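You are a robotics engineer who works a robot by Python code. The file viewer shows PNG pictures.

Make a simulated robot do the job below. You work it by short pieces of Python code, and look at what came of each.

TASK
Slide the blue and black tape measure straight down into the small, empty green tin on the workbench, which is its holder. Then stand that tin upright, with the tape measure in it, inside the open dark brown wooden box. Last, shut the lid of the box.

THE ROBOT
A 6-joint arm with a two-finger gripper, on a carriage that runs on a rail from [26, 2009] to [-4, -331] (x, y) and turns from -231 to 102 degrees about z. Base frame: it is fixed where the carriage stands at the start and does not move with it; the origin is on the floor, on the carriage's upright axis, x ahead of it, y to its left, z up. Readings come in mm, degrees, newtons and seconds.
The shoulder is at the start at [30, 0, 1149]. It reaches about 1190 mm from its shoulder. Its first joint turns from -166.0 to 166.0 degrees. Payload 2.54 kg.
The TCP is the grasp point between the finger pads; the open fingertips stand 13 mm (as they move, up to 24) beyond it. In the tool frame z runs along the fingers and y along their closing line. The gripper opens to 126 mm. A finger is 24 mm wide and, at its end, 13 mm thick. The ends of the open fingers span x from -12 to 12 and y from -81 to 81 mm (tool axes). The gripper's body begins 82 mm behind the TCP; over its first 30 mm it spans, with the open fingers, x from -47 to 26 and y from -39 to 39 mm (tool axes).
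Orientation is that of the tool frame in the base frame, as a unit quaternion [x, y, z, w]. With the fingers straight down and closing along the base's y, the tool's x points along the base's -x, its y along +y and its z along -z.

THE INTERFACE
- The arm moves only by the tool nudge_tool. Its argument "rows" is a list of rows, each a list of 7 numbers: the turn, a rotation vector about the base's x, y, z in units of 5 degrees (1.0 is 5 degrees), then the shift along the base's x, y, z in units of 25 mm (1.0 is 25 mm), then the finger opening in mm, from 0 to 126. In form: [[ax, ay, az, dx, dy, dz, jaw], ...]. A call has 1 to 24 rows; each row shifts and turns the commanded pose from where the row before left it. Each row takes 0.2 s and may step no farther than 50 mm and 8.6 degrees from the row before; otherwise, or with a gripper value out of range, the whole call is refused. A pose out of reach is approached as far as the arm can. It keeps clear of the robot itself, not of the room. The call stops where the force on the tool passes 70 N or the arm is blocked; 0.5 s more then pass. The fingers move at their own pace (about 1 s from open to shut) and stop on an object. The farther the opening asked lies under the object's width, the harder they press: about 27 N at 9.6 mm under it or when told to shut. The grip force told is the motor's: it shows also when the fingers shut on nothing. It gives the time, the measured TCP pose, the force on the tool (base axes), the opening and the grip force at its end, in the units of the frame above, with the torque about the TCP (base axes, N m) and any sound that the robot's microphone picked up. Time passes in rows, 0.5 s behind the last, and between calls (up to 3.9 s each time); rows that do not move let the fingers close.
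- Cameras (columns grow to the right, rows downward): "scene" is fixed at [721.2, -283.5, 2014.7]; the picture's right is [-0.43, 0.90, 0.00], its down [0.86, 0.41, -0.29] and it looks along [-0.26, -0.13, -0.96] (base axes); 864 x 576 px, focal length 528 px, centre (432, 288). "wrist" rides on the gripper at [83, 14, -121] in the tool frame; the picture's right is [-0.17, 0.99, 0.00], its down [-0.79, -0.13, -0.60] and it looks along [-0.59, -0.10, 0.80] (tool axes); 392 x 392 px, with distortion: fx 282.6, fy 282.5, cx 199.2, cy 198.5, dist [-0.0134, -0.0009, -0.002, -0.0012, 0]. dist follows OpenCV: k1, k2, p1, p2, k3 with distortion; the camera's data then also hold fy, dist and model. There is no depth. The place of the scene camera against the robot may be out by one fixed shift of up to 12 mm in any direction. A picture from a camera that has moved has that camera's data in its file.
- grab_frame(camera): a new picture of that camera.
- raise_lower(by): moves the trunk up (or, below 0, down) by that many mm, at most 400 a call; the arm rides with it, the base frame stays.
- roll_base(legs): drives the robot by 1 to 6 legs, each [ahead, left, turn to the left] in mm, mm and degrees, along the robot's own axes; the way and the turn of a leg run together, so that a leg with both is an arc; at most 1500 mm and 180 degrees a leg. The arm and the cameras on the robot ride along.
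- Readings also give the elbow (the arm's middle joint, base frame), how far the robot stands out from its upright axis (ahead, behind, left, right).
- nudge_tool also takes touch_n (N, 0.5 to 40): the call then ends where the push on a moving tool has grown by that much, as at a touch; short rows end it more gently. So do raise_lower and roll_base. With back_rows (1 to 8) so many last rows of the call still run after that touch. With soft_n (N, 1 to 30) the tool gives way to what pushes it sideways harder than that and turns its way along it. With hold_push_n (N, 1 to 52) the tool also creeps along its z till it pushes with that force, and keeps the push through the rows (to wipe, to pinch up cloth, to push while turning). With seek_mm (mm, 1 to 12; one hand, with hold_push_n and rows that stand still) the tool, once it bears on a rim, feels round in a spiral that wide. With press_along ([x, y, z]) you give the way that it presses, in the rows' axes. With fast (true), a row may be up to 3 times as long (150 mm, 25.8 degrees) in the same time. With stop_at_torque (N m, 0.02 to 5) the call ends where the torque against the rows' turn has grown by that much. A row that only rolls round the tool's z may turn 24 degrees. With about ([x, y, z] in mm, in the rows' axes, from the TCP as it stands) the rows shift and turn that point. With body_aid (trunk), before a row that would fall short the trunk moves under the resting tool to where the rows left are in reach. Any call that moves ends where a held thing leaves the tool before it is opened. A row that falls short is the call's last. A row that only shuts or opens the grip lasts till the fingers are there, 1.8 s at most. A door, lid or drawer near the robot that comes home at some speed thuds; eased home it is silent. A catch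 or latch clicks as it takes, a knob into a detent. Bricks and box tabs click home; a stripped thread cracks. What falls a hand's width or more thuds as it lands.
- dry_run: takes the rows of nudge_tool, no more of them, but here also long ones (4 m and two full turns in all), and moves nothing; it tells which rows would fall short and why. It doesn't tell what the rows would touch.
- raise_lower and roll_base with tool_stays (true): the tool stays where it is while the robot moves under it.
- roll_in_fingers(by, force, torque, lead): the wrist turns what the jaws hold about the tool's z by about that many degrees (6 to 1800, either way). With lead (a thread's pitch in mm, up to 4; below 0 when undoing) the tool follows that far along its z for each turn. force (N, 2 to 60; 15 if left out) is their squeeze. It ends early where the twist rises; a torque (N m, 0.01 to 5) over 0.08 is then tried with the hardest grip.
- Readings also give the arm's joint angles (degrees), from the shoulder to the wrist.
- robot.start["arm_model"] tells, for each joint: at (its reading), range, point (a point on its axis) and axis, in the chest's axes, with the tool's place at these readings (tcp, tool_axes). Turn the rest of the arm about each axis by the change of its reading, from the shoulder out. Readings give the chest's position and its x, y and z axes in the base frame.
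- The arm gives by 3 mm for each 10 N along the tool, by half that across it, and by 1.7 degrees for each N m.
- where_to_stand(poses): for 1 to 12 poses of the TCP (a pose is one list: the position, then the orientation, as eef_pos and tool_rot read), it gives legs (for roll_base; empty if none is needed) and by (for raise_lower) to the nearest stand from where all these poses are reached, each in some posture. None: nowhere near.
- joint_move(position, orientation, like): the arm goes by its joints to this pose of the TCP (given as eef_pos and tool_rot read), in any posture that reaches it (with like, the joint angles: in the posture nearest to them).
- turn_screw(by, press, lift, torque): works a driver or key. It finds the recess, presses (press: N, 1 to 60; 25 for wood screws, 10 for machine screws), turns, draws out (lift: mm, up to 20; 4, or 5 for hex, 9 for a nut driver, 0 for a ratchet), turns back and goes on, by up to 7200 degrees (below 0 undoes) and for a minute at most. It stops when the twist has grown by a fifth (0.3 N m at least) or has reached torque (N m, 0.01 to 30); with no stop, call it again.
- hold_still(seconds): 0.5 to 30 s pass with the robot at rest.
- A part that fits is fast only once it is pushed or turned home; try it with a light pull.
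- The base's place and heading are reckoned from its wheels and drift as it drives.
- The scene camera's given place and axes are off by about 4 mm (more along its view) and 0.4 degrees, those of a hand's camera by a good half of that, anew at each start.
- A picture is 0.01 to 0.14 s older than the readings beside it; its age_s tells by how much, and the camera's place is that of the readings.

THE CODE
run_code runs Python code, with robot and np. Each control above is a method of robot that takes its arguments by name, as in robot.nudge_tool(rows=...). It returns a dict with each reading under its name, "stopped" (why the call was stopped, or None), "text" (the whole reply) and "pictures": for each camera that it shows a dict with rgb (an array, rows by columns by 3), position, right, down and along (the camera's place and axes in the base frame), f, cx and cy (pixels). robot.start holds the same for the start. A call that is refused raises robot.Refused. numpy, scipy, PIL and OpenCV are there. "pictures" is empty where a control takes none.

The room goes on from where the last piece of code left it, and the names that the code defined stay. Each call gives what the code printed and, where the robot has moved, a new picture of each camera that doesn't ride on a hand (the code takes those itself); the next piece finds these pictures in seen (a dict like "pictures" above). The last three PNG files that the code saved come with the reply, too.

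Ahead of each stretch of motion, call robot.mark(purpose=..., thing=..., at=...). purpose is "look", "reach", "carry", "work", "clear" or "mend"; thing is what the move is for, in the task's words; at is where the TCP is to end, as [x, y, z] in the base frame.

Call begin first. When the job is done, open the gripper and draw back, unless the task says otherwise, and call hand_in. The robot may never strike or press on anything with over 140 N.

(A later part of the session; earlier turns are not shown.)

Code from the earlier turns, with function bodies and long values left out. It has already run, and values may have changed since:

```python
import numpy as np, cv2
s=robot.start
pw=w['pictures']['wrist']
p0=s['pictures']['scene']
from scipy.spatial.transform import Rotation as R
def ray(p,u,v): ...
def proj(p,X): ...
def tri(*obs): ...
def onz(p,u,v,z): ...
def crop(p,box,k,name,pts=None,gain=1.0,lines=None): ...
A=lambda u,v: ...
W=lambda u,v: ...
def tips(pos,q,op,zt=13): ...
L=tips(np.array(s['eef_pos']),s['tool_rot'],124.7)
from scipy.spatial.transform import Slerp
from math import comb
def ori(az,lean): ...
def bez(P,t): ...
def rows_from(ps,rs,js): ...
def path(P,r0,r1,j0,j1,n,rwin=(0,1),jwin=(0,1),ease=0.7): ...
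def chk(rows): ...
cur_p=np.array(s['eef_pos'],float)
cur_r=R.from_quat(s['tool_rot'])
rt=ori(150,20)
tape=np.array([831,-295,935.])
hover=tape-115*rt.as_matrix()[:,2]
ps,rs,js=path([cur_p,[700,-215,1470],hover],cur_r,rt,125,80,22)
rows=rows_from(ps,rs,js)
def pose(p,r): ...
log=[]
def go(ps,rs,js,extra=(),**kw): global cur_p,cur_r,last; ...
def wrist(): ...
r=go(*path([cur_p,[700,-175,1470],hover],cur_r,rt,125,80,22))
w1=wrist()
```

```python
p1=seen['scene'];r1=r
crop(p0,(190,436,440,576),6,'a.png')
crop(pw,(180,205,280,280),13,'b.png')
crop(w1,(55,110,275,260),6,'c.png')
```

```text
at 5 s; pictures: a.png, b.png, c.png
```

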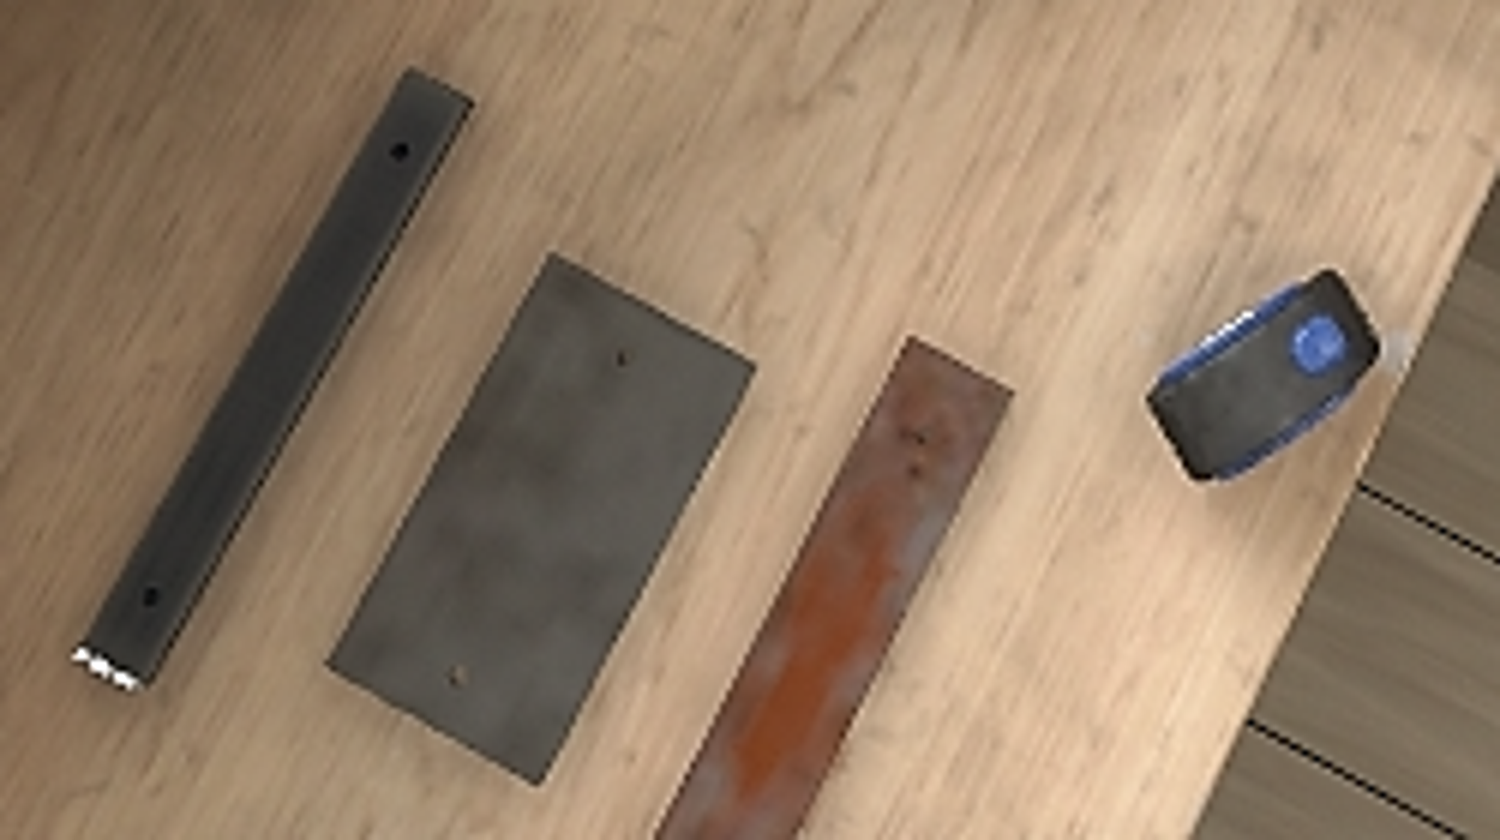

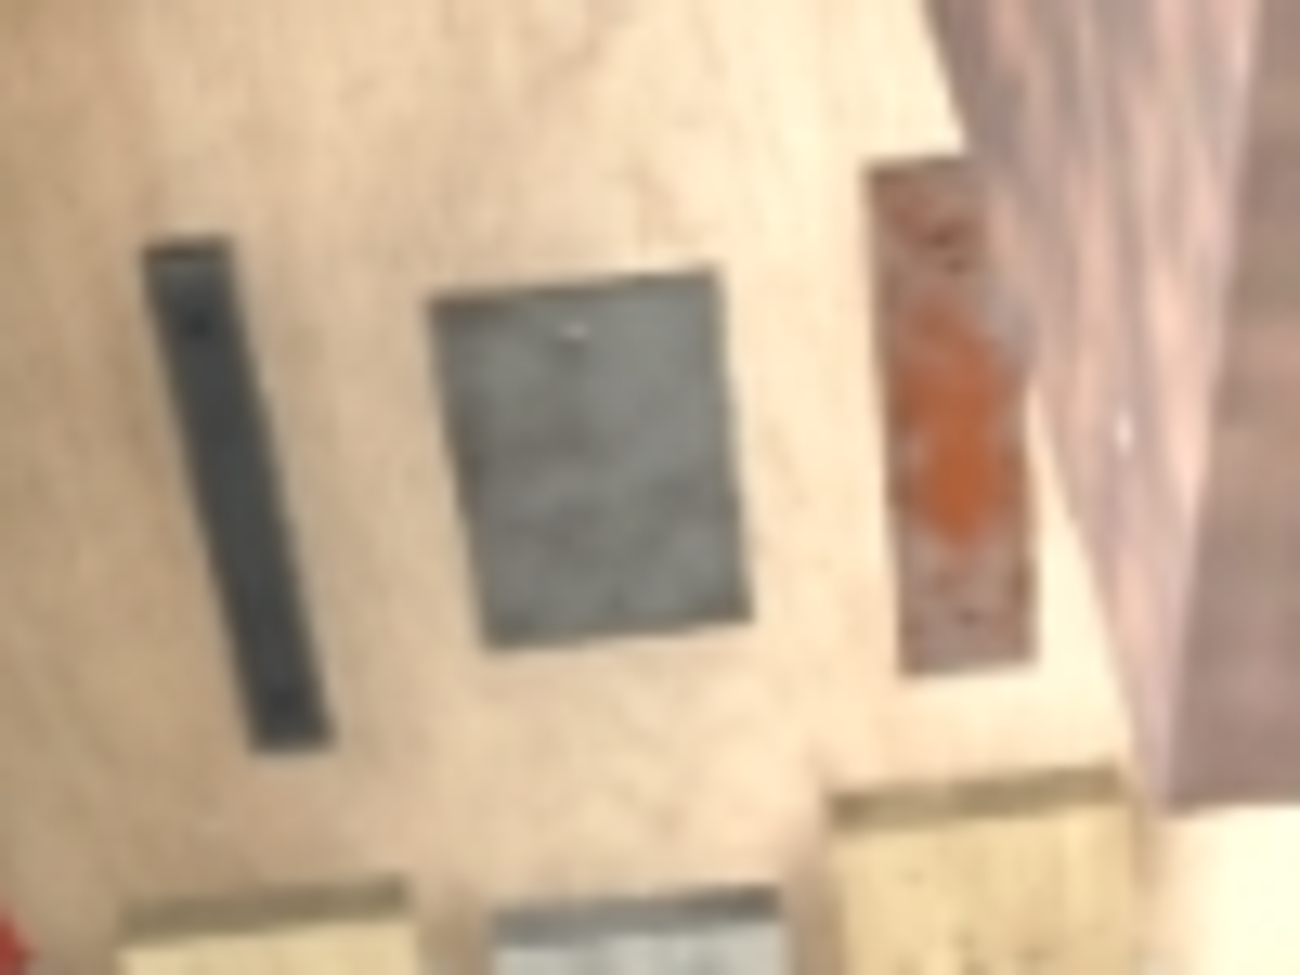

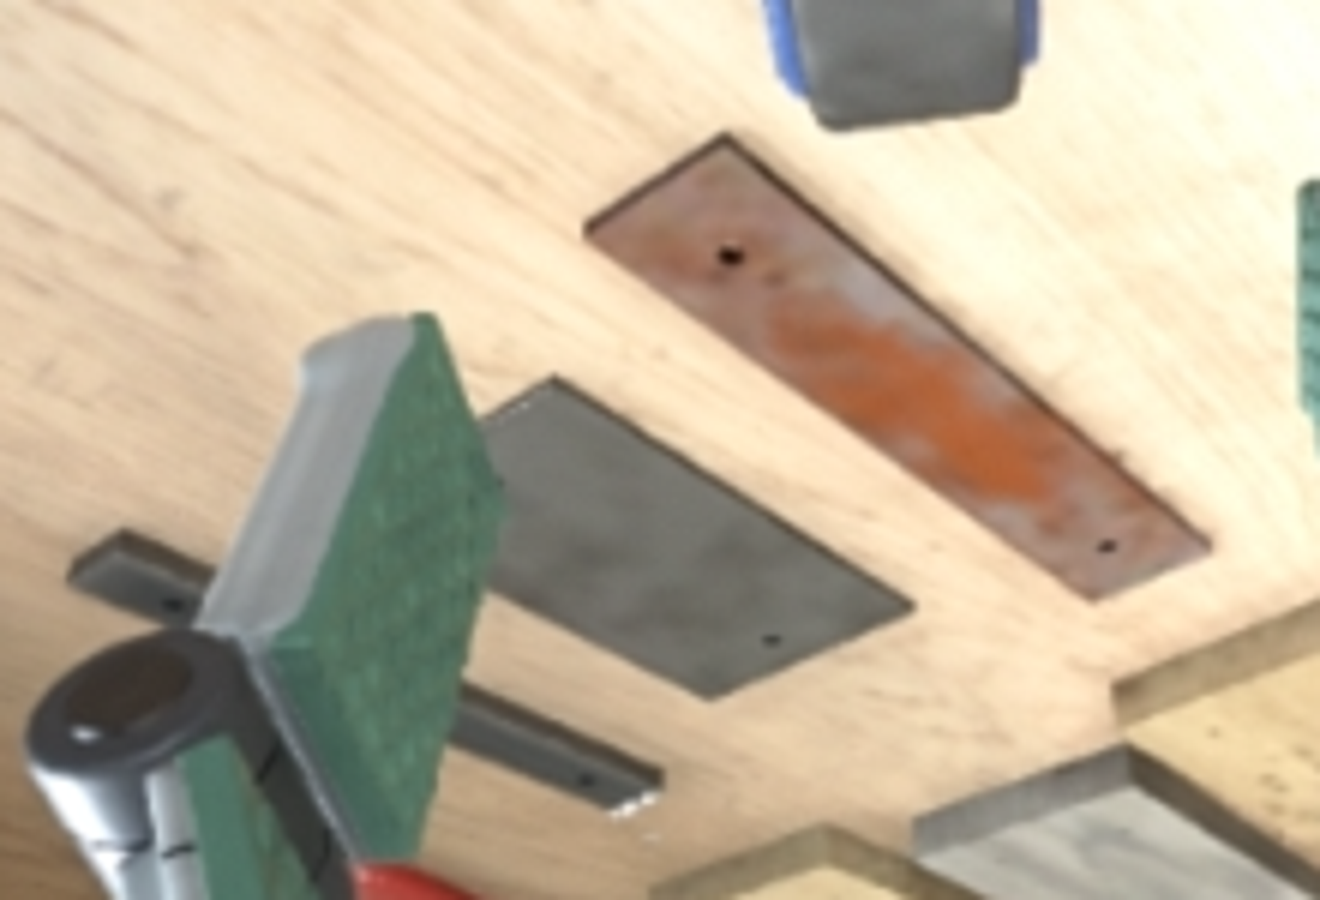

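```python
from scipy.optimize import least_squares
cams={'s':p0,'w0':pw,'w1':w1}
S=lambda u,v:('s',190+u/6,436+v/6)
SA=lambda u,v:('s',250+u/5,220+v/5)
B=lambda u,v:('w0',180+u/13,205+v/13)
B3=lambda u,v:('w0',u/3,v/3)
B9=lambda u,v:('w0',130+u/9,95+v/9)
C=lambda u,v:('w1',55+u/6,110+v/6)
C3=lambda u,v:('w1',u/3,v/3)
obs={ # name: (obs, height over bench or None)
'g1':([S(552,254),B(426,298)],2),
'g2':([S(757,369),B(719,270),C(553,382)],2),
'g3':([S(538,787),B(754,622),C(914,608)],2),
'g4':([S(326,663),B(484,651),C(710,699)],2),
'gh1':([S(621,360),B(574,333)],2),
'gh2':([S(459,675),C(771,640)],2),
'r1':([S(912,337),B(864,168),C(587,236)],3),
'r2':([S(1015,392),C(725,143)],3),
'r3':([B(1037,660),C(1212,549)],3),
'r4':([B(902,676),C(1094,602)],3),
'rh':([S(921,442),C(730,257)],3),
'bh1':([S(400,152),B(198,320),C(174,604)],None),
'bh2':([S(151,597),B(284,697),C(586,779)],None),
'spot':([S(1392,349),C3(655,65)],0),
'button':([S(1318,344),C3(608,268)],None),
'corner':([SA(1287,485),B3(897,178)],0),
'spot1':([SA(120,73),B3(253,356)],0),
'spot2':([SA(18,207),B3(279,433)],0),
'rimA':([SA(381,158),B9(84,326)],None),
'rimB':([SA(140,508),B9(195,866)],None),
'lid1':([SA(950,242),B3(835,557)],None),
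'lid2':([SA(1020,283),B3(882,555)],None),
'lid3':([SA(612,780),B(1165,812)],None),
'lid4':([SA(682,826),B3(846,798)],None),
}
def corr(p,x):
    q=dict(p);M=np.stack([p['right'],p['down'],p['along']],1)
    if 'dist' in p:
        q['position']=p['position']+M@x[6:9];M=M@R.from_rotvec(x[9:12],degrees=True).as_matrix()
    else:
        q['position']=p['position']+x[0:3];M=M@R.from_rotvec(x[3:6],degrees=True).as_matrix()
    q['right'],q['down'],q['along']=M.T
    return q
def BA(obs,show=True):
    names=list(obs)
    X0=np.concatenate([tri(*[(cams[c],u,v) for c,u,v in obs[n][0]])[0] for n in names])
    def f(x):
        cc={k:corr(p,x) for k,p in cams.items()}
        res=[x[0:3]/8,x[3:6]/0.3,x[6:9]/1.6,x[9:12]/0.17]
        for i,n in enumerate(names):
            X=x[13+3*i:16+3*i]
            for c,u,v in obs[n][0]: res.append((proj(cc[c],X)[0]-[u,v])/0.5)
            if obs[n][1] is not None: res.append([(X[2]-x[12]-obs[n][1])/0.7])
        return np.concatenate(res)
    o=least_squares(f,np.r_[np.zeros(12),880,X0],loss='soft_l1');x=o.x
    print('cost',o.cost,'cal',x[:13].round(2))
    cc={k:corr(p,x) for k,p in cams.items()};pts={}
    for i,n in enumerate(names):
        X=x[13+3*i:16+3*i];pts[n]=X
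        if show: print(n,X.round(1),[round(float(np.linalg.norm(proj(cc[c],X)[0]-[u,v])),2) for c,u,v in obs[n][0]])
    return x[:13],cc,pts
cal,cc,pts=BA(obs)
zb=cal[12]
for z in (zb+5,zb+33):
    print(z,[onz(cc['s'],360+u/12,460+v/12,z).round(1) for u,v in[(250,510),(620,245),(725,410),(352,678),(597,400)]])
crop(w1,(150,10,260,140),9,'a.png',gain=1.0)
```

```text
cost 10.068027266756047 cal [ 1.0100e+00  4.4500e+00 -1.1150e+01 -8.0000e-02  2.9000e-01 -3.0000e-02
 -5.0000e-01  1.9000e-01 -4.8000e-01 -2.5000e-01 -4.0000e-02  3.0000e-02
  8.8194e+02]
g1 [ 899.9 -519.6  883.9] [0.09, 0.26]
g2 [ 901.4 -441.1  883.9] [0.39, 0.09, 0.29]
g3 [1040.1 -443.2  883.8] [0.19, 0.15, 0.37]
g4 [1038.8 -522.1  883.8] [0.28, 0.24, 0.31]
gh1 [ 918.7 -482.3  883.9] [0.11, 0.23]
gh2 [1023.2 -482.6  884.2] [0.21, 0.31]
r1 [ 871.9 -399.5  885.1] [0.39, 0.32, 0.34]
r2 [ 872.  -361.   885.2] [0.3, 0.24]
r3 [1069.5 -363.6  885. ] [0.12, 0.05]
r4 [1070.6 -402.5  884.9] [0.08, 0.04]
rh [ 897.1 -382.2  884.9] [0.75, 0.35]
bh1 [ 893.7 -580.7  887.7] [0.15, 0.18, 0.16]
bh2 [1044.9 -582.5  888. ] [0.05, 0.18, 0.11]
spot [ 806.6 -252.9  881.9] [0.85, 0.23]
button [ 810.5 -277.4  945.3] [0.08, 0.03]
corner [ 400.5 -243.9  881.9] [0.07, 0.07]
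spot1 [ 453. -802.  882.] [0.06, 0.07]
spot2 [ 528.8 -809.6  881.9] [0.31, 0.45]
rimA [ 466.9 -633.9  997. ] [0.02, 0.02]
rimB [ 635.6 -648.9  996.9] [0.39, 0.8]
lid1 [ 483.3 -375.7 1258.4] [0.02, 0.02]
lid2 [ 486.1 -351.9 1258.2] [0.29, 0.27]
lid3 [ 668.9 -392.7 1261.2] [0.07, 0.09]
lid4 [ 671.6 -369.3 1259. ] [0.22, 0.3]
886.9432586925919 [array([ 854.9, -321.1,  886.9]), array([ 792.1, -284.4,  886.9]), array([ 807.6, -257.5,  886.9]), array([ 870.4, -294.5,  886.9]), array([ 815.3, -277.2,  886.9])]
914.9432586925919 [array([ 851.6, -320.1,  914.9]), array([ 790.3, -284.3,  914.9]), array([ 805.5, -258.1,  914.9]), array([ 866.7, -294.1,  914.9]), array([ 812.9, -277.3,  914.9])]
at 5 s; pictures: a.png
```

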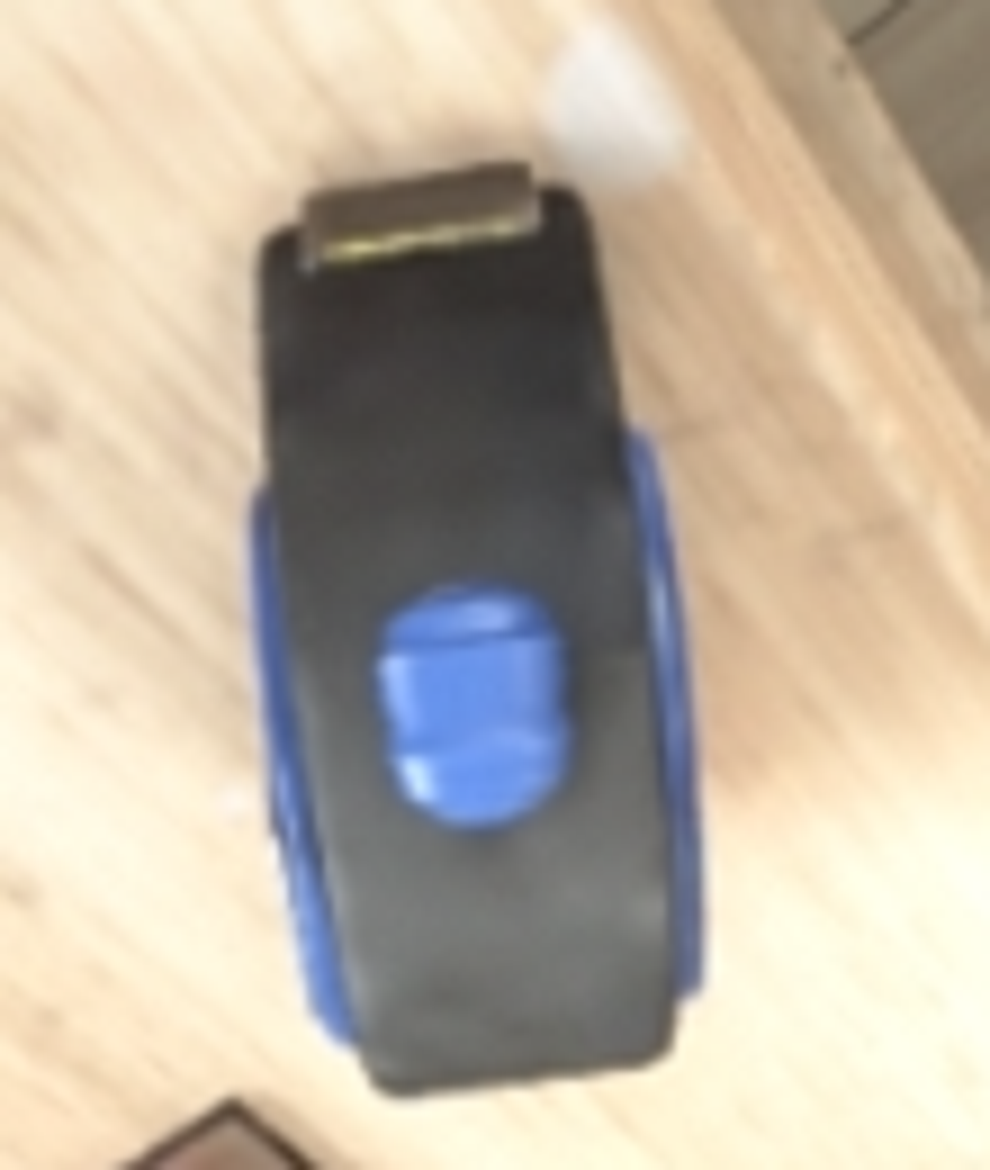

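```python
c1=cc['w1'];cs=cc['s'];c0=cc['w0']
D=lambda u,v,z:onz(c1,150+u/9,10+v/9,z)
h1,h2=D(303,195,zb+1),D(530,163,zb+1);print('hook',h1.round(1),h2.round(1),((h1+h2)/2).round(1))
print('base',D(255,235,zb+1).round(1),D(590,185,zb+1).round(1))
for z in (936,940,944): print('far',D(368,1100,z).round(1),D(677,1058,z).round(1),((D(368,1100,z)+D(677,1058,z))/2).round(1))
def tape_lines(c,az,rad=34.5,w=29,rad2=27,w2=35):
    a=np.array([np.cos(np.radians(az)),np.sin(np.radians(az)),0]);n=np.array([-a[1],a[0],0]);t=np.linspace(0,2*np.pi,50)[:,None]
    return [c+sg*n*ww/2+rr*(np.cos(t)*a+np.sin(t)*np.array([0,0,1])) for sg in(1,-1) for rr,ww in((rad,w),(rad2,w2))]
tc=np.array([829.3,-288.7,zb+34.5])
crop(c1,(150,10,260,140),9,'a.png',lines=tape_lines(tc,149.5))
crop(cs,(360,460,450,540),10,'b.png',lines=tape_lines(tc,149.5))
# tin fit
rim_s=[(420+u/13,300+v/13) for u,v in[(235,420),(290,300),(400,218),(560,198),(700,258),(812,415),(815,495),(800,585),(738,683),(570,773),(430,765),(330,705),(250,590),(233,537)]]
bot_s=[(420+u/13,300+v/13) for u,v in[(222,620),(250,715),(320,800),(400,843),(500,858),(600,838),(680,790)]]
rim_w=[(230+u/12,70+v/12) for u,v in[(343,538),(382,470),(450,400),(540,358),(610,352),(690,375),(760,440),(800,582),(768,657),(680,755),(560,803)]]
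bot_w=[(230+u/12,70+v/12) for u,v in[(268,480),(285,385),(345,300),(430,247),(510,230),(590,245)]]
def fit_tin(rims,bots,x0=(501,-315,955,46)):
    def f(x):
        res=[]
        for c,L in rims: res+=[np.linalg.norm(onz(c,u,v,x[2])[:2]-x[:2])-(x[3]-0.7) for u,v in L]
        for c,L in bots: res+=[np.linalg.norm(onz(c,u,v,zb)[:2]-x[:2])-x[3] for u,v in L]
        return res
    o=least_squares(f,x0);print('tin',o.x.round(1),np.round(o.fun,1));return o.x
tin=fit_tin([(cs,rim_s),(c0,rim_w)],[(cs,bot_s),(c0,bot_w)])
```

```text
hook [ 793.7 -279.5  882.9] [ 805.2 -261.5  882.9] [ 799.5 -270.5  882.9]
base [ 793.5 -285.3  882.9] [ 810.4 -258.4  882.9]
far [ 844.3 -317.1  936. ] [ 860.8 -290.1  936. ] [ 852.6 -303.6  936. ]
far [ 841.4 -314.8  940. ] [ 857.5 -288.4  940. ] [ 849.4 -301.6  940. ]
far [ 838.4 -312.5  944. ] [ 854.2 -286.6  944. ] [ 846.3 -299.6  944. ]
tin [ 503.6 -315.   966.1   45.9] [ 0.3  0.8  0.7  0.4  0.1  0.7 -0.4 -0.3 -0.6 -0.1  0.8  0.4  0.2  0.4
  0.2 -0.1  0.9  1.4  1.2  0.4 -0.5  1.7  0.5  0.4  0.3 -0.3  0.1  0.1
 -0.3 -0.9 -1.  -0.8 -1.  -1.3 -1.6 -1.6 -1.  -0.4]
at 5 s; pictures: a.png, b.png
```

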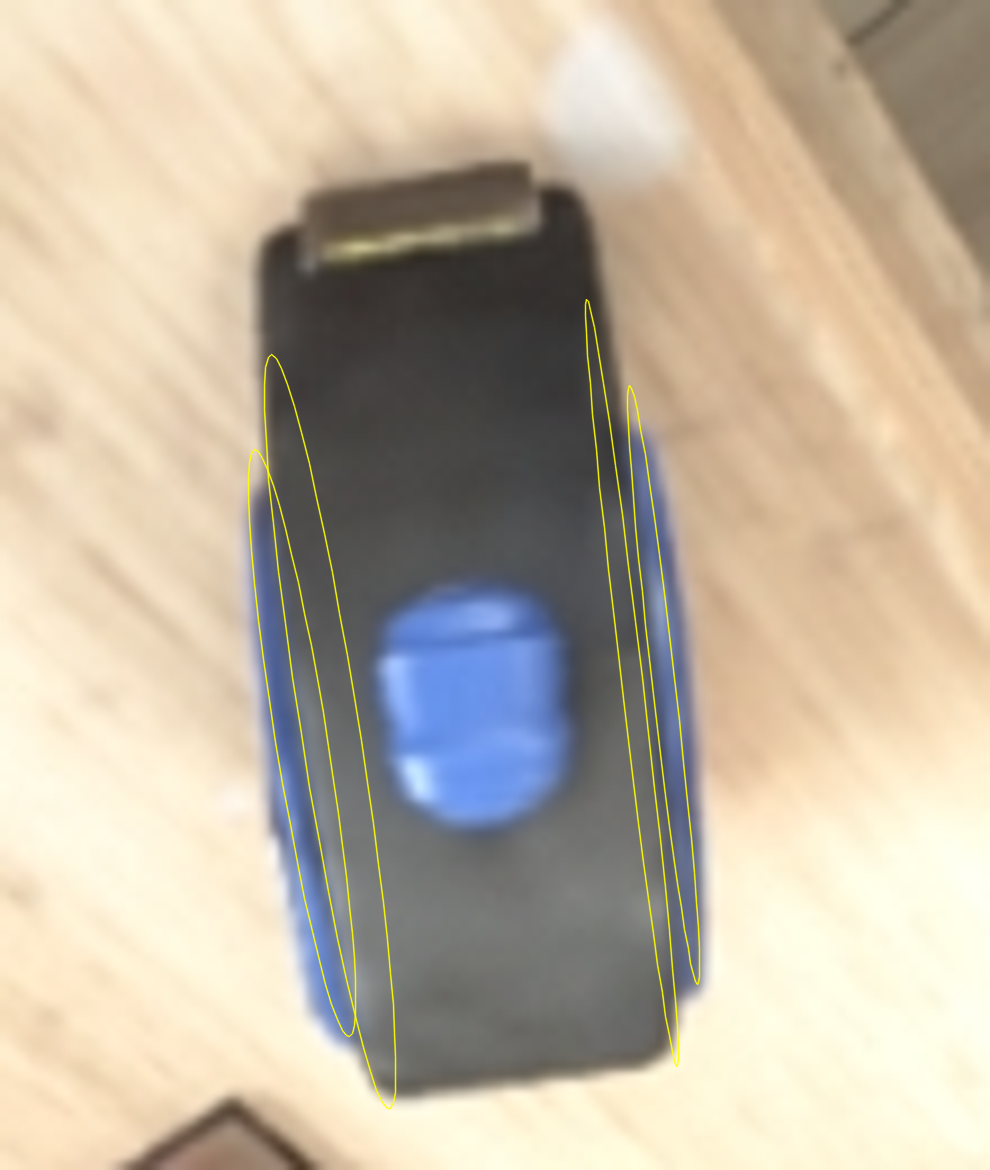

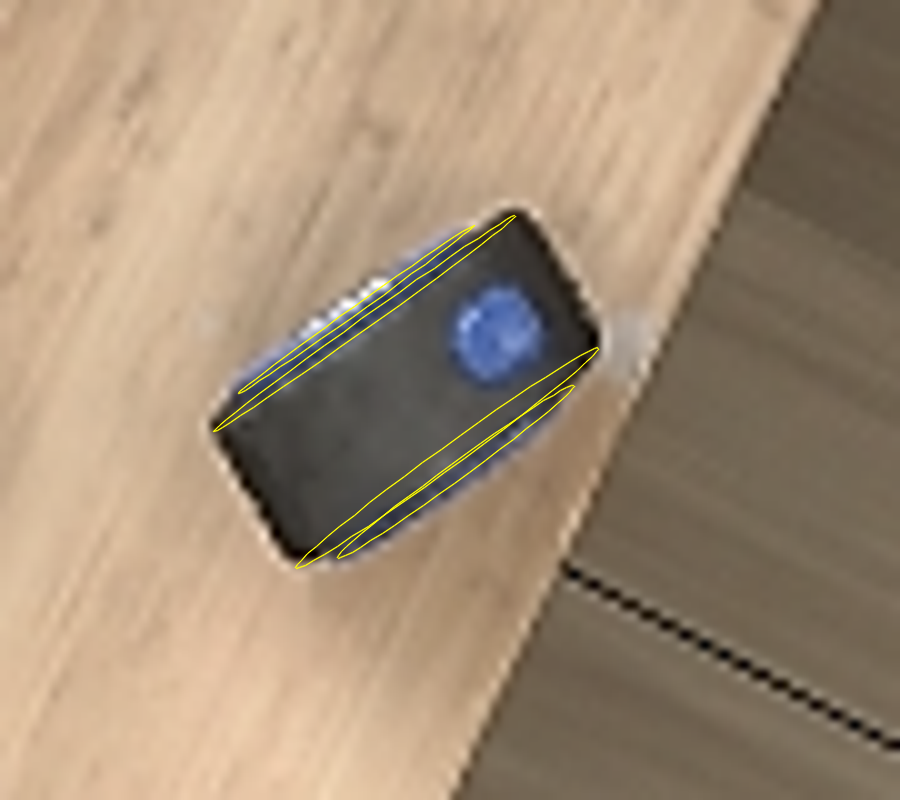

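```python
def toolcam(c,r):
    Rm=R.from_quat(r['tool_rot']).as_matrix();q=dict(c)
    q['position']=Rm.T@(c['position']-r['eef_pos'])
    for k in('right','down','along'): q[k]=Rm.T@c[k]
    return q
ct=toolcam(c1,r1)
def onx(p,u,v,x):
    o,d=ray(p,u,v);return o+d*(x-o[0])/d[0]
for x in (12,14,16):
    print('x',x)
    for n,(u,v) in dict(kR=(982,578),kRo=(1045,580),kRi=(922,585),kRt=(975,550),kL=(232,675),kLo=(180,695),kLi=(285,662),tipRi=(815,422),tipRo=(885,420),tipLi=(383,487),tipLo=(316,508),padRb=(880,573),padRbo=(945,555),padLb=(312,653),padLbo=(263,643)).items():
        print(' ',n,onx(ct,u/3,v/3,x).round(1))
crop(p1,(370,360,570,540),6,'a.png',gain=1.3,lines=tips(np.array(r1['eef_pos']),r1['tool_rot'],r1['opening'],20))
crop(corr(p1,cal),(370,430,470,540),10,'b.png',gain=1.3,lines=tips(np.array(r1['eef_pos']),r1['tool_rot'],r1['opening'],20))
crop(cs,(360,0,520,100),8,'c.png',gain=1.3,lines=tips(np.array(s['eef_pos']),s['tool_rot'],136))
```

```text
x 12
  kR [ 12.   52.3 -32.3]
  kRo [ 12.   59.3 -34.4]
  kRi [ 12.   44.7 -32.1]
  kRt [ 12.   53.6 -26.1]
  kL [ 12.  -50.7 -31.7]
  kLo [ 12.  -57.3 -34.6]
  kLi [ 12.  -43.2 -30.3]
  tipRi [12.  41.2 18. ]
  tipRo [12.  52.6 14.8]
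  tipLi [ 12.  -38.8  18.4]
  tipLo [ 12.  -50.8  14.1]
  padRb [ 12.   40.3 -28.3]
  padRbo [ 12.   49.5 -26.3]
  padLb [ 12.  -39.5 -29.1]
  padLbo [ 12.  -48.2 -25.1]
x 14
  kR [ 14.   51.2 -34.8]
  kRo [ 14.   58.  -36.8]
  kRi [ 14.   43.8 -34.6]
  kRt [ 14.   52.4 -28.8]
  kL [ 14.  -48.9 -34.2]
  kLo [ 14.  -55.4 -37.1]
  kLi [ 14.  -41.6 -32.9]
  tipRi [14.  40.4 14.1]
  tipRo [14.  51.5 11. ]
  tipLi [ 14.  -37.3  14.5]
  tipLo [ 14.  -49.   10.3]
  padRb [ 14.   39.5 -30.9]
  padRbo [ 14.   48.5 -28.9]
  padLb [ 14.  -38.  -31.7]
  padLbo [ 14.  -46.5 -27.8]
x 16
  kR [ 16.   50.1 -37.3]
  kRo [ 16.   56.8 -39.3]
  kRi [ 16.   42.9 -37.1]
  kRt [ 16.   51.3 -31.4]
  kL [ 16.  -47.1 -36.7]
  kLo [ 16.  -53.4 -39.5]
  kLi [ 16.  -40.  -35.4]
  tipRi [16.  39.6 10.2]
  tipRo [16.  50.4  7.1]
  tipLi [ 16.  -35.9  10.6]
  tipLo [ 16.  -47.2   6.5]
  padRb [ 16.   38.8 -33.5]
  padRbo [ 16.   47.5 -31.6]
  padLb [ 16.  -36.5 -34.2]
  padLbo [ 16.  -44.7 -30.5]
at 5 s; pictures: a.png, b.png, c.png
```

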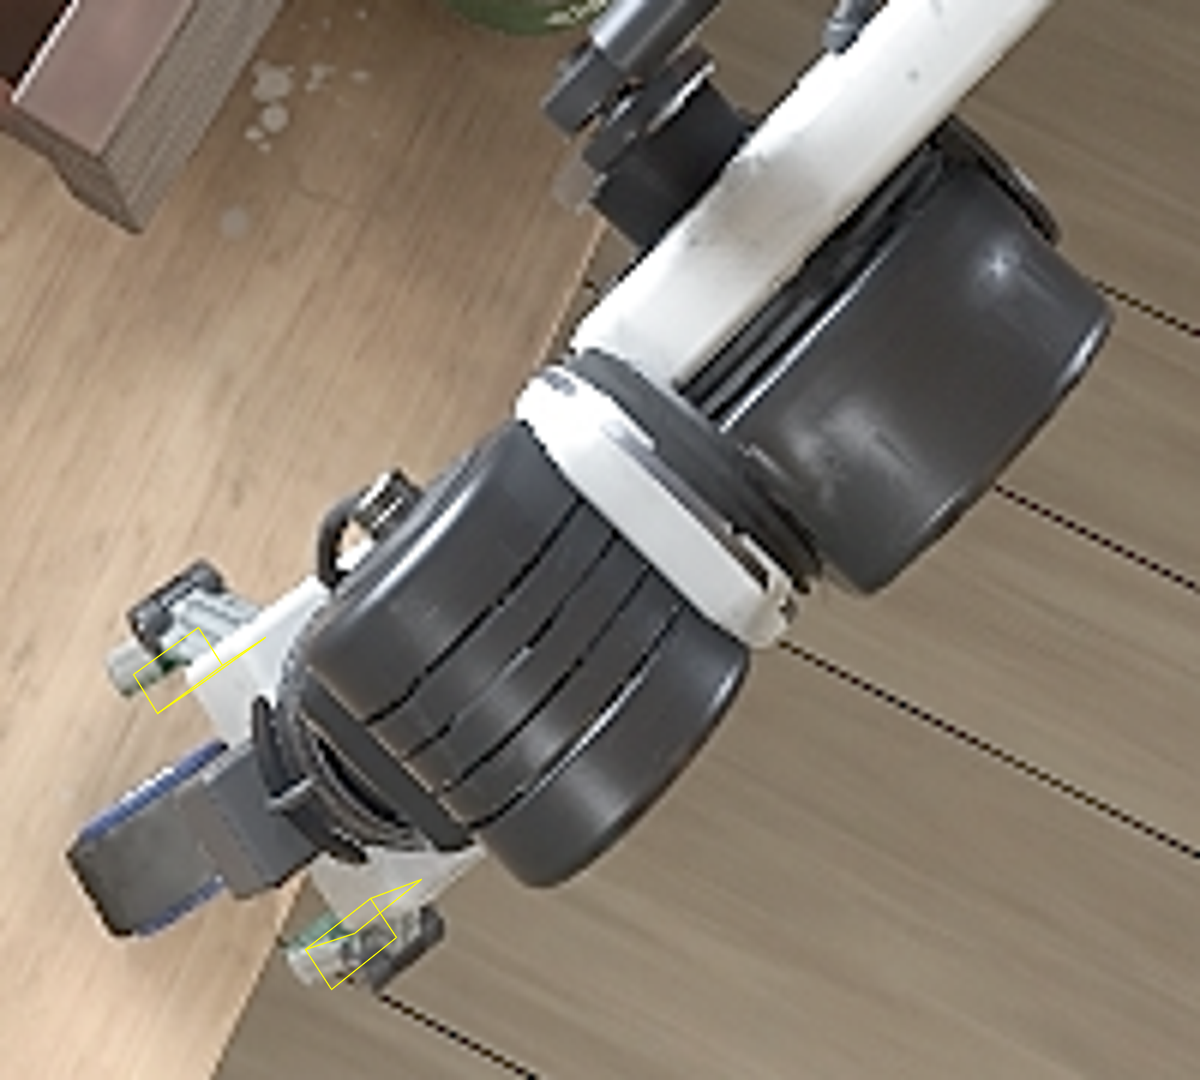

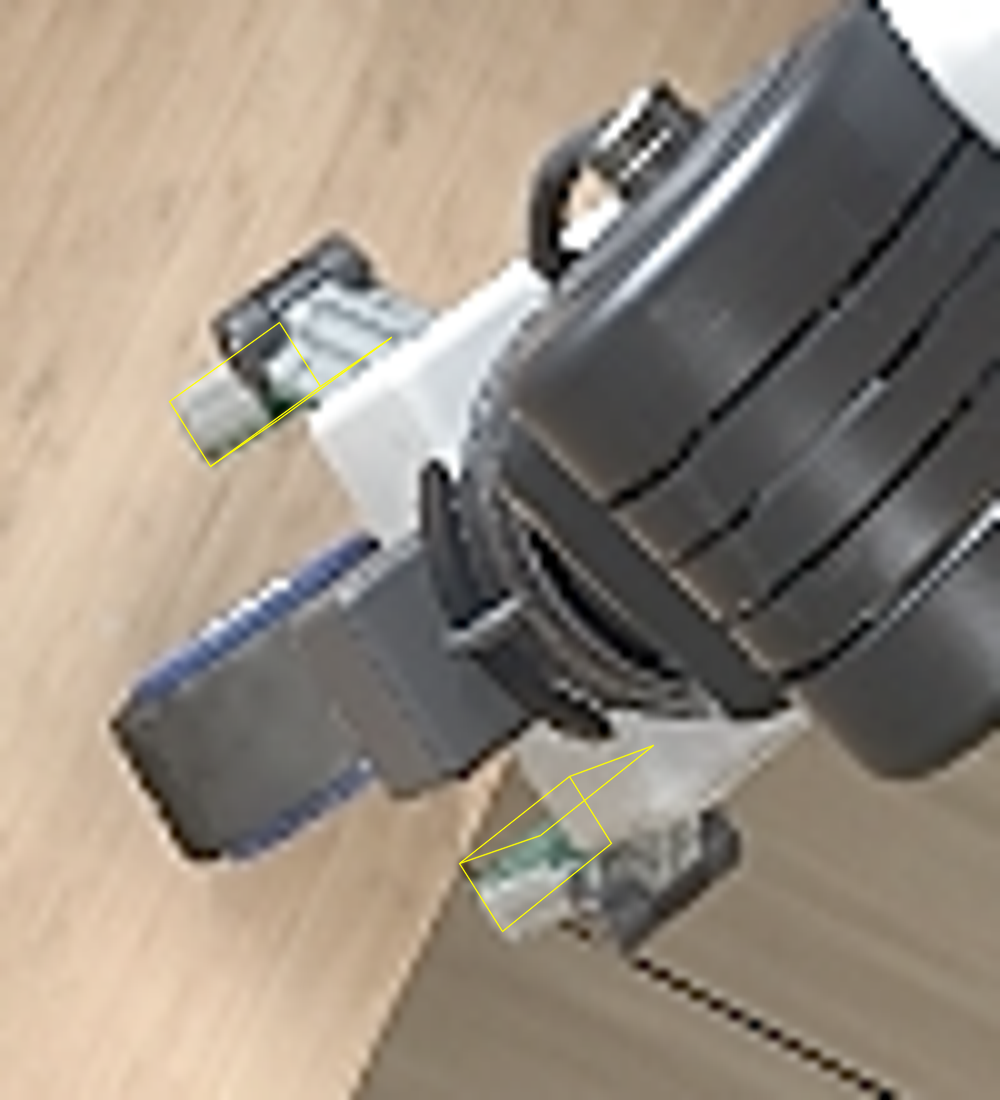

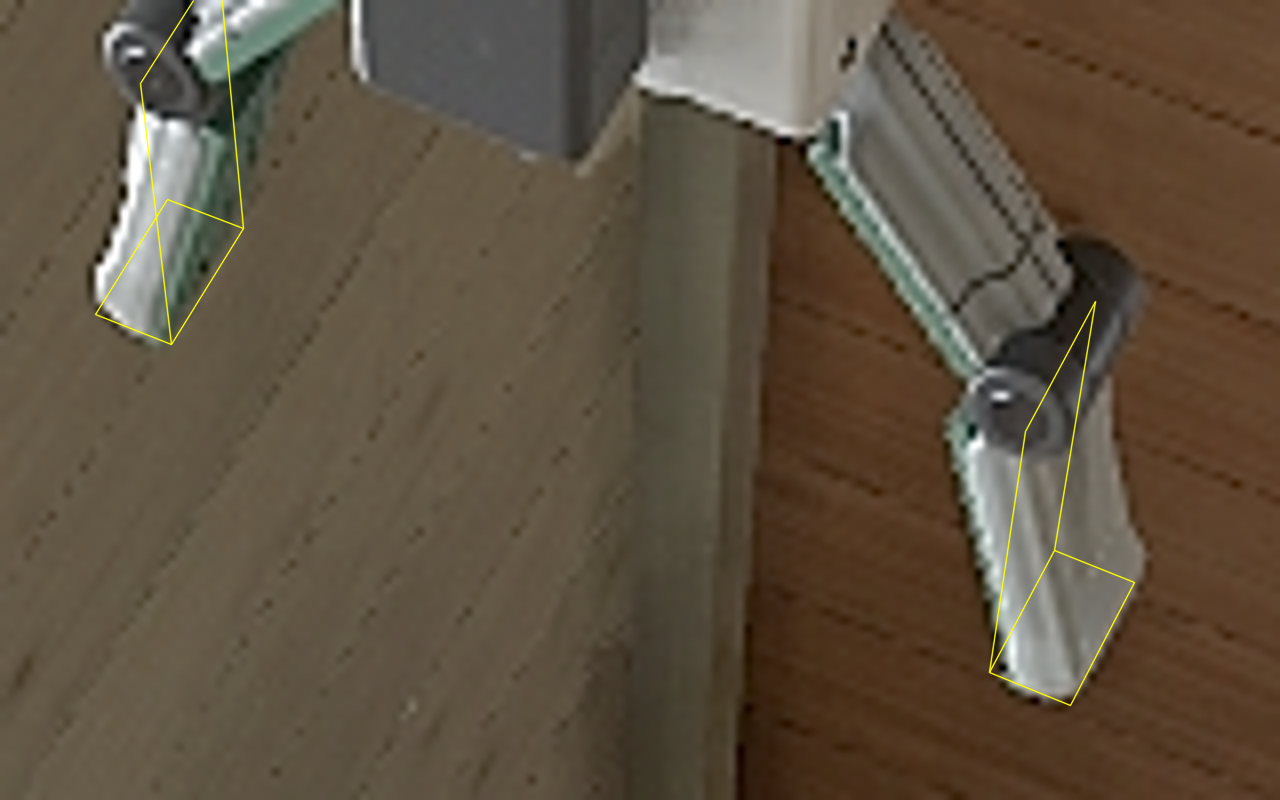

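```python
az_t=149.0
ua=lambda az:np.array([np.cos(np.radians(az)),np.sin(np.radians(az)),0])
g=np.array([829.3,-288.7,zb+59.5])-1.0*ua(az_t)
rg=ori(az_t,15)
robot.mark(purpose='reach',thing='blue and black tape measure',at=g.tolist())
r2=go(*path([cur_p,g-55*rg.as_matrix()[:,2],g],cur_r,rg,80,60,8,rwin=(0,0.7),ease=0.9))
w2=wrist();c2=corr(w2,cal)
crop(c2,(0,0,392,392),3,'a.png',lines=tape_lines(tc,149.))
```

```text
rows 8 max step 19.2 max turn 1.3
t: 7.4
eef_pos: [830.2, -288.6, 941.7]
tool_rot: [0.264, 0.956, -0.034, 0.127]
contact_force: [-0.9, -0.3, -0.2]
torque: [0.03, 0.04, -0.01]
opening: 58.1
grasp_force: 0.1
joint angles: [19.0, 53.4, 0.0, 126.5, -3.1, 75.1, 12.3]
elbow: [369.0, -117.1, 1413.8]
joints allow a turn about the tool's z of: [160.0, -180.0]
trunk travel left (down, up): [-369.0, 121.0]
robot x, y, heading: [2.3, -0.6, -0.1]
stands out: [867.0, 238.0, 2241.0, 562.0]
chest position: [0.3, 0.7, 1149.4]
chest axes: [[1.0, 0.0, 0.0], [0.0, 1.0, 0.0], [0.0, 0.0, 1.0]]
err [0.  0.6 0.3] [ 0.05 -0.15  0.14]
at 7 s; pictures: scene, a.png
```

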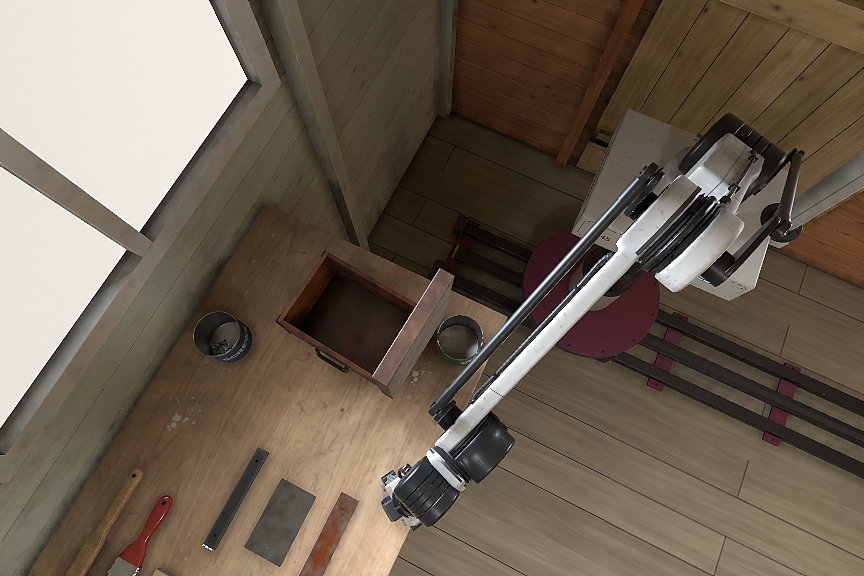

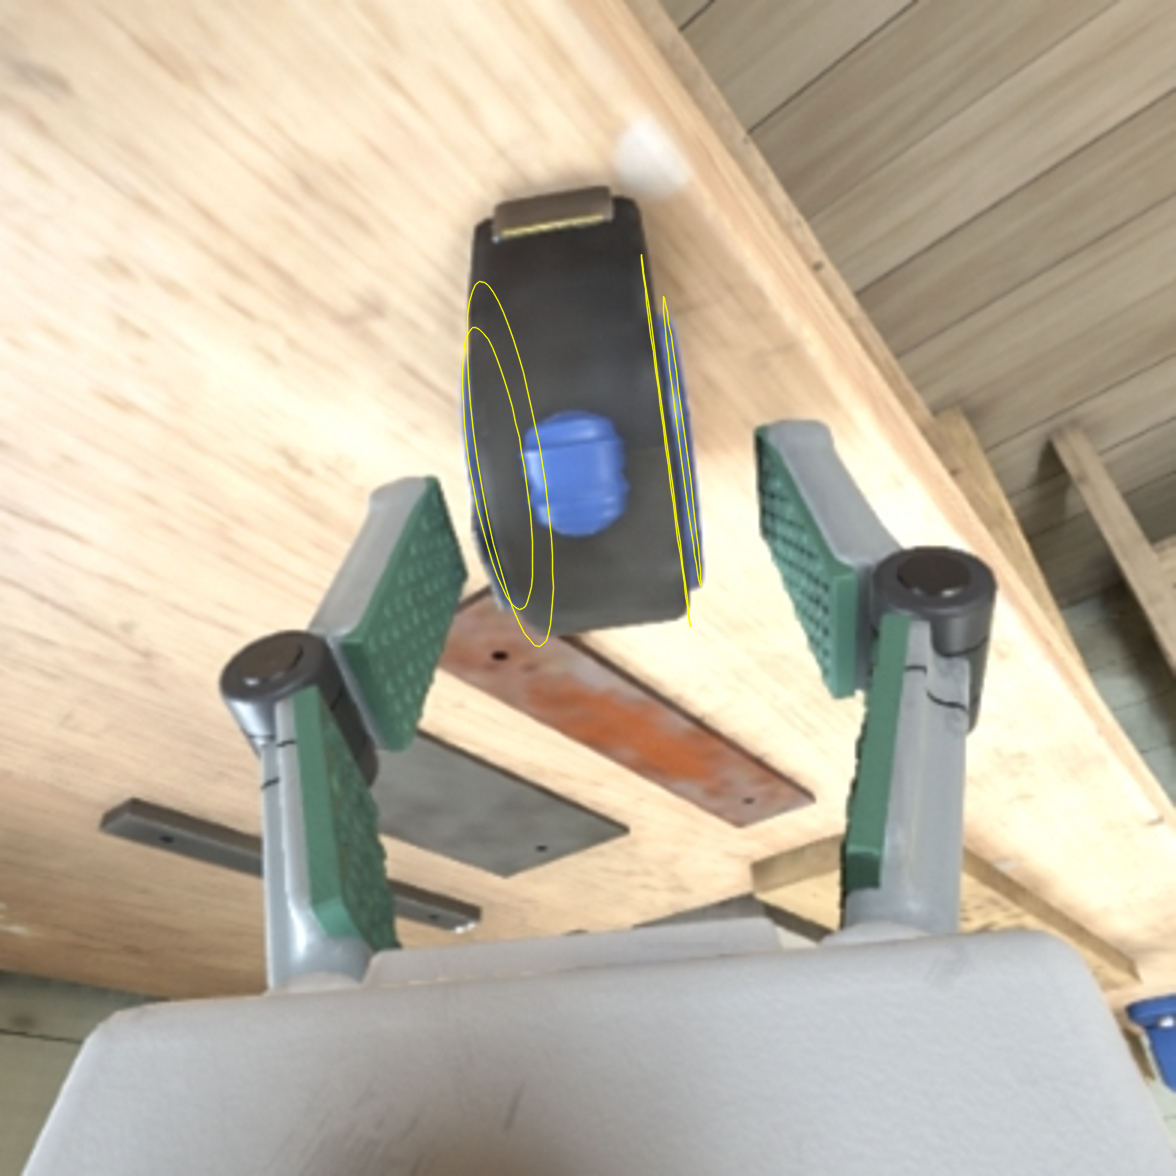

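```python
cams['w2']=w2
E=lambda u,v:('w2',u/3,v/3)
for n,(u,v) in dict(g3=(630,829),g4=(507,877),gh2=(542,848),r3=(816,799),r4=(742,828),rh=(500,656),bh1=(167,839),bh2=(433,917),spot=(652,157),button=(576,473)).items():
    obs[n][0].append(E(u,v))
D9=lambda u,v:('w1',150+u/9,10+v/9)
obs['hookL']=([D9(303,195),E(494,205)],None)
obs['hookR']=([D9(530,163),E(609,186)],None)
obs['nail']=([C3(796,176),E(818,266)],None)
cal,cc,pts=BA(obs);zb=cal[12]
crop(w2,(130,50,270,230),7,'a.png',gain=1.0)
```

```text
cost 16.56536987087108 cal [ 2.1100e+00  4.5900e+00 -1.1700e+01 -4.0000e-02  2.9000e-01 -4.0000e-02
 -6.4000e-01  6.7000e-01 -4.0000e-01 -2.6000e-01 -2.0000e-02  2.0000e-02
  8.8306e+02]
g1 [ 899.9 -519.3  885. ] [0.09, 0.26]
g2 [ 901.3 -440.9  885. ] [0.39, 0.1, 0.31]
g3 [1039.8 -442.8  884.4] [0.24, 0.28, 0.26, 0.51]
g4 [1038.8 -521.5  885.1] [0.46, 0.18, 0.44, 0.4]
gh1 [ 918.7 -482.1  885. ] [0.11, 0.23]
gh2 [1023.  -482.3  885.5] [0.23, 0.15, 0.33]
r1 [ 871.8 -399.3  886.2] [0.35, 0.31, 0.3]
r2 [ 871.9 -360.9  886.3] [0.25, 0.2]
r3 [1068.9 -363.2  886. ] [0.16, 0.18, 0.17]
r4 [1070.5 -402.2  886.2] [0.13, 0.22, 0.31]
rh [ 896.7 -382.3  886.1] [0.97, 0.17, 0.22]
bh1 [ 893.5 -580.   889.5] [0.16, 0.26, 0.38, 0.27]
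bh2 [1044.3 -581.8  889.9] [0.12, 0.13, 0.42, 0.25]
spot [ 806.5 -253.1  883. ] [0.8, 0.3, 0.08]
button [ 811.3 -277.9  943.2] [0.34, 1.4, 0.28]
corner [ 401.  -244.1  883. ] [0.07, 0.08]
spot1 [ 453.6 -801.5  883.1] [0.05, 0.05]
spot2 [ 529.3 -809.1  883. ] [0.31, 0.46]
rimA [ 467.5 -633.7  997.5] [0.03, 0.04]
rimB [ 636.1 -648.6  997.5] [0.4, 0.83]
lid1 [ 483.9 -375.7 1258.5] [0.04, 0.04]
lid2 [ 486.7 -351.9 1258.3] [0.27, 0.25]
lid3 [ 669.5 -392.6 1261.5] [0.07, 0.09]
lid4 [ 672.2 -369.2 1259.3] [0.23, 0.32]
hookL [ 791.3 -277.6  890.7] [0.15, 0.1]
hookR [ 801.9 -260.   891.6] [0.11, 0.08]
nail [1282.1 -326.8  232.7] [0.5, 0.46]
at 7 s; pictures: a.png
```

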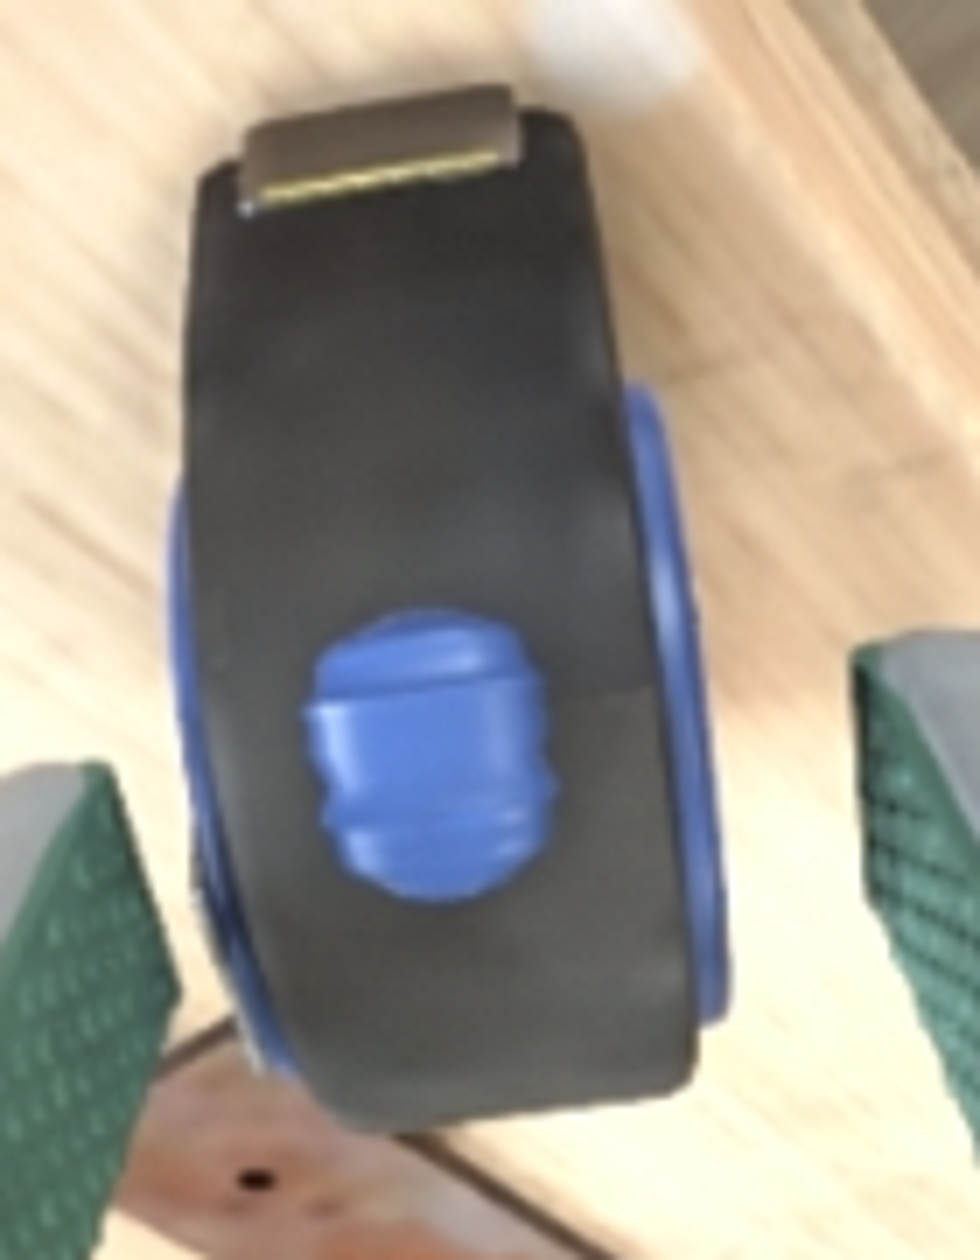

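```python
r3=robot.nudge_tool(rows=[[0,0,0,0,0,0,20]]);print(r3['text'])
w3=wrist();c3=corr(w3,cal)
crop(w3,(90,40,300,260),5,'a.png')
cs=cc['s'];c0=cc['w0']
tin=fit_tin([(cs,rim_s),(c0,rim_w)],[(cs,bot_s),(c0,bot_w)])
```

```text
t: 8.1
eef_pos: [830.3, -288.6, 941.6]
tool_rot: [0.264, 0.956, -0.034, 0.127]
contact_force: [0.4, 0.0, 0.0]
mean force: [0.1, -0.15, -0.06]
torque: [-0.01, 0.04, -0.01]
opening: 31.2
grasp_force: 26.4
joint angles: [19.0, 53.4, 0.0, 126.5, -3.1, 75.1, 12.3]
elbow: [369.0, -117.1, 1413.8]
joints allow a turn about the tool's z of: [160.0, -180.0]
trunk travel left (down, up): [-369.0, 121.0]
robot x, y, heading: [2.3, -0.6, -0.1]
stands out: [860.0, 238.0, 2241.0, 562.0]
chest position: [0.3, 0.7, 1149.4]
chest axes: [[1.0, 0.0, 0.0], [0.0, 1.0, 0.0], [0.0, 0.0, 1.0]]
tin [ 504.  -315.1  966.7   45.9] [ 0.3  0.8  0.7  0.4 -0.   0.6 -0.5 -0.4 -0.6 -0.1  0.8  0.5  0.2  0.4
  0.1 -0.1  0.9  1.4  1.2  0.5 -0.4  1.7  0.5  0.4  0.3 -0.3  0.2  0.2
 -0.3 -0.9 -1.  -0.8 -1.1 -1.2 -1.5 -1.5 -0.9 -0.3]
at 8 s; pictures: scene, a.png
```

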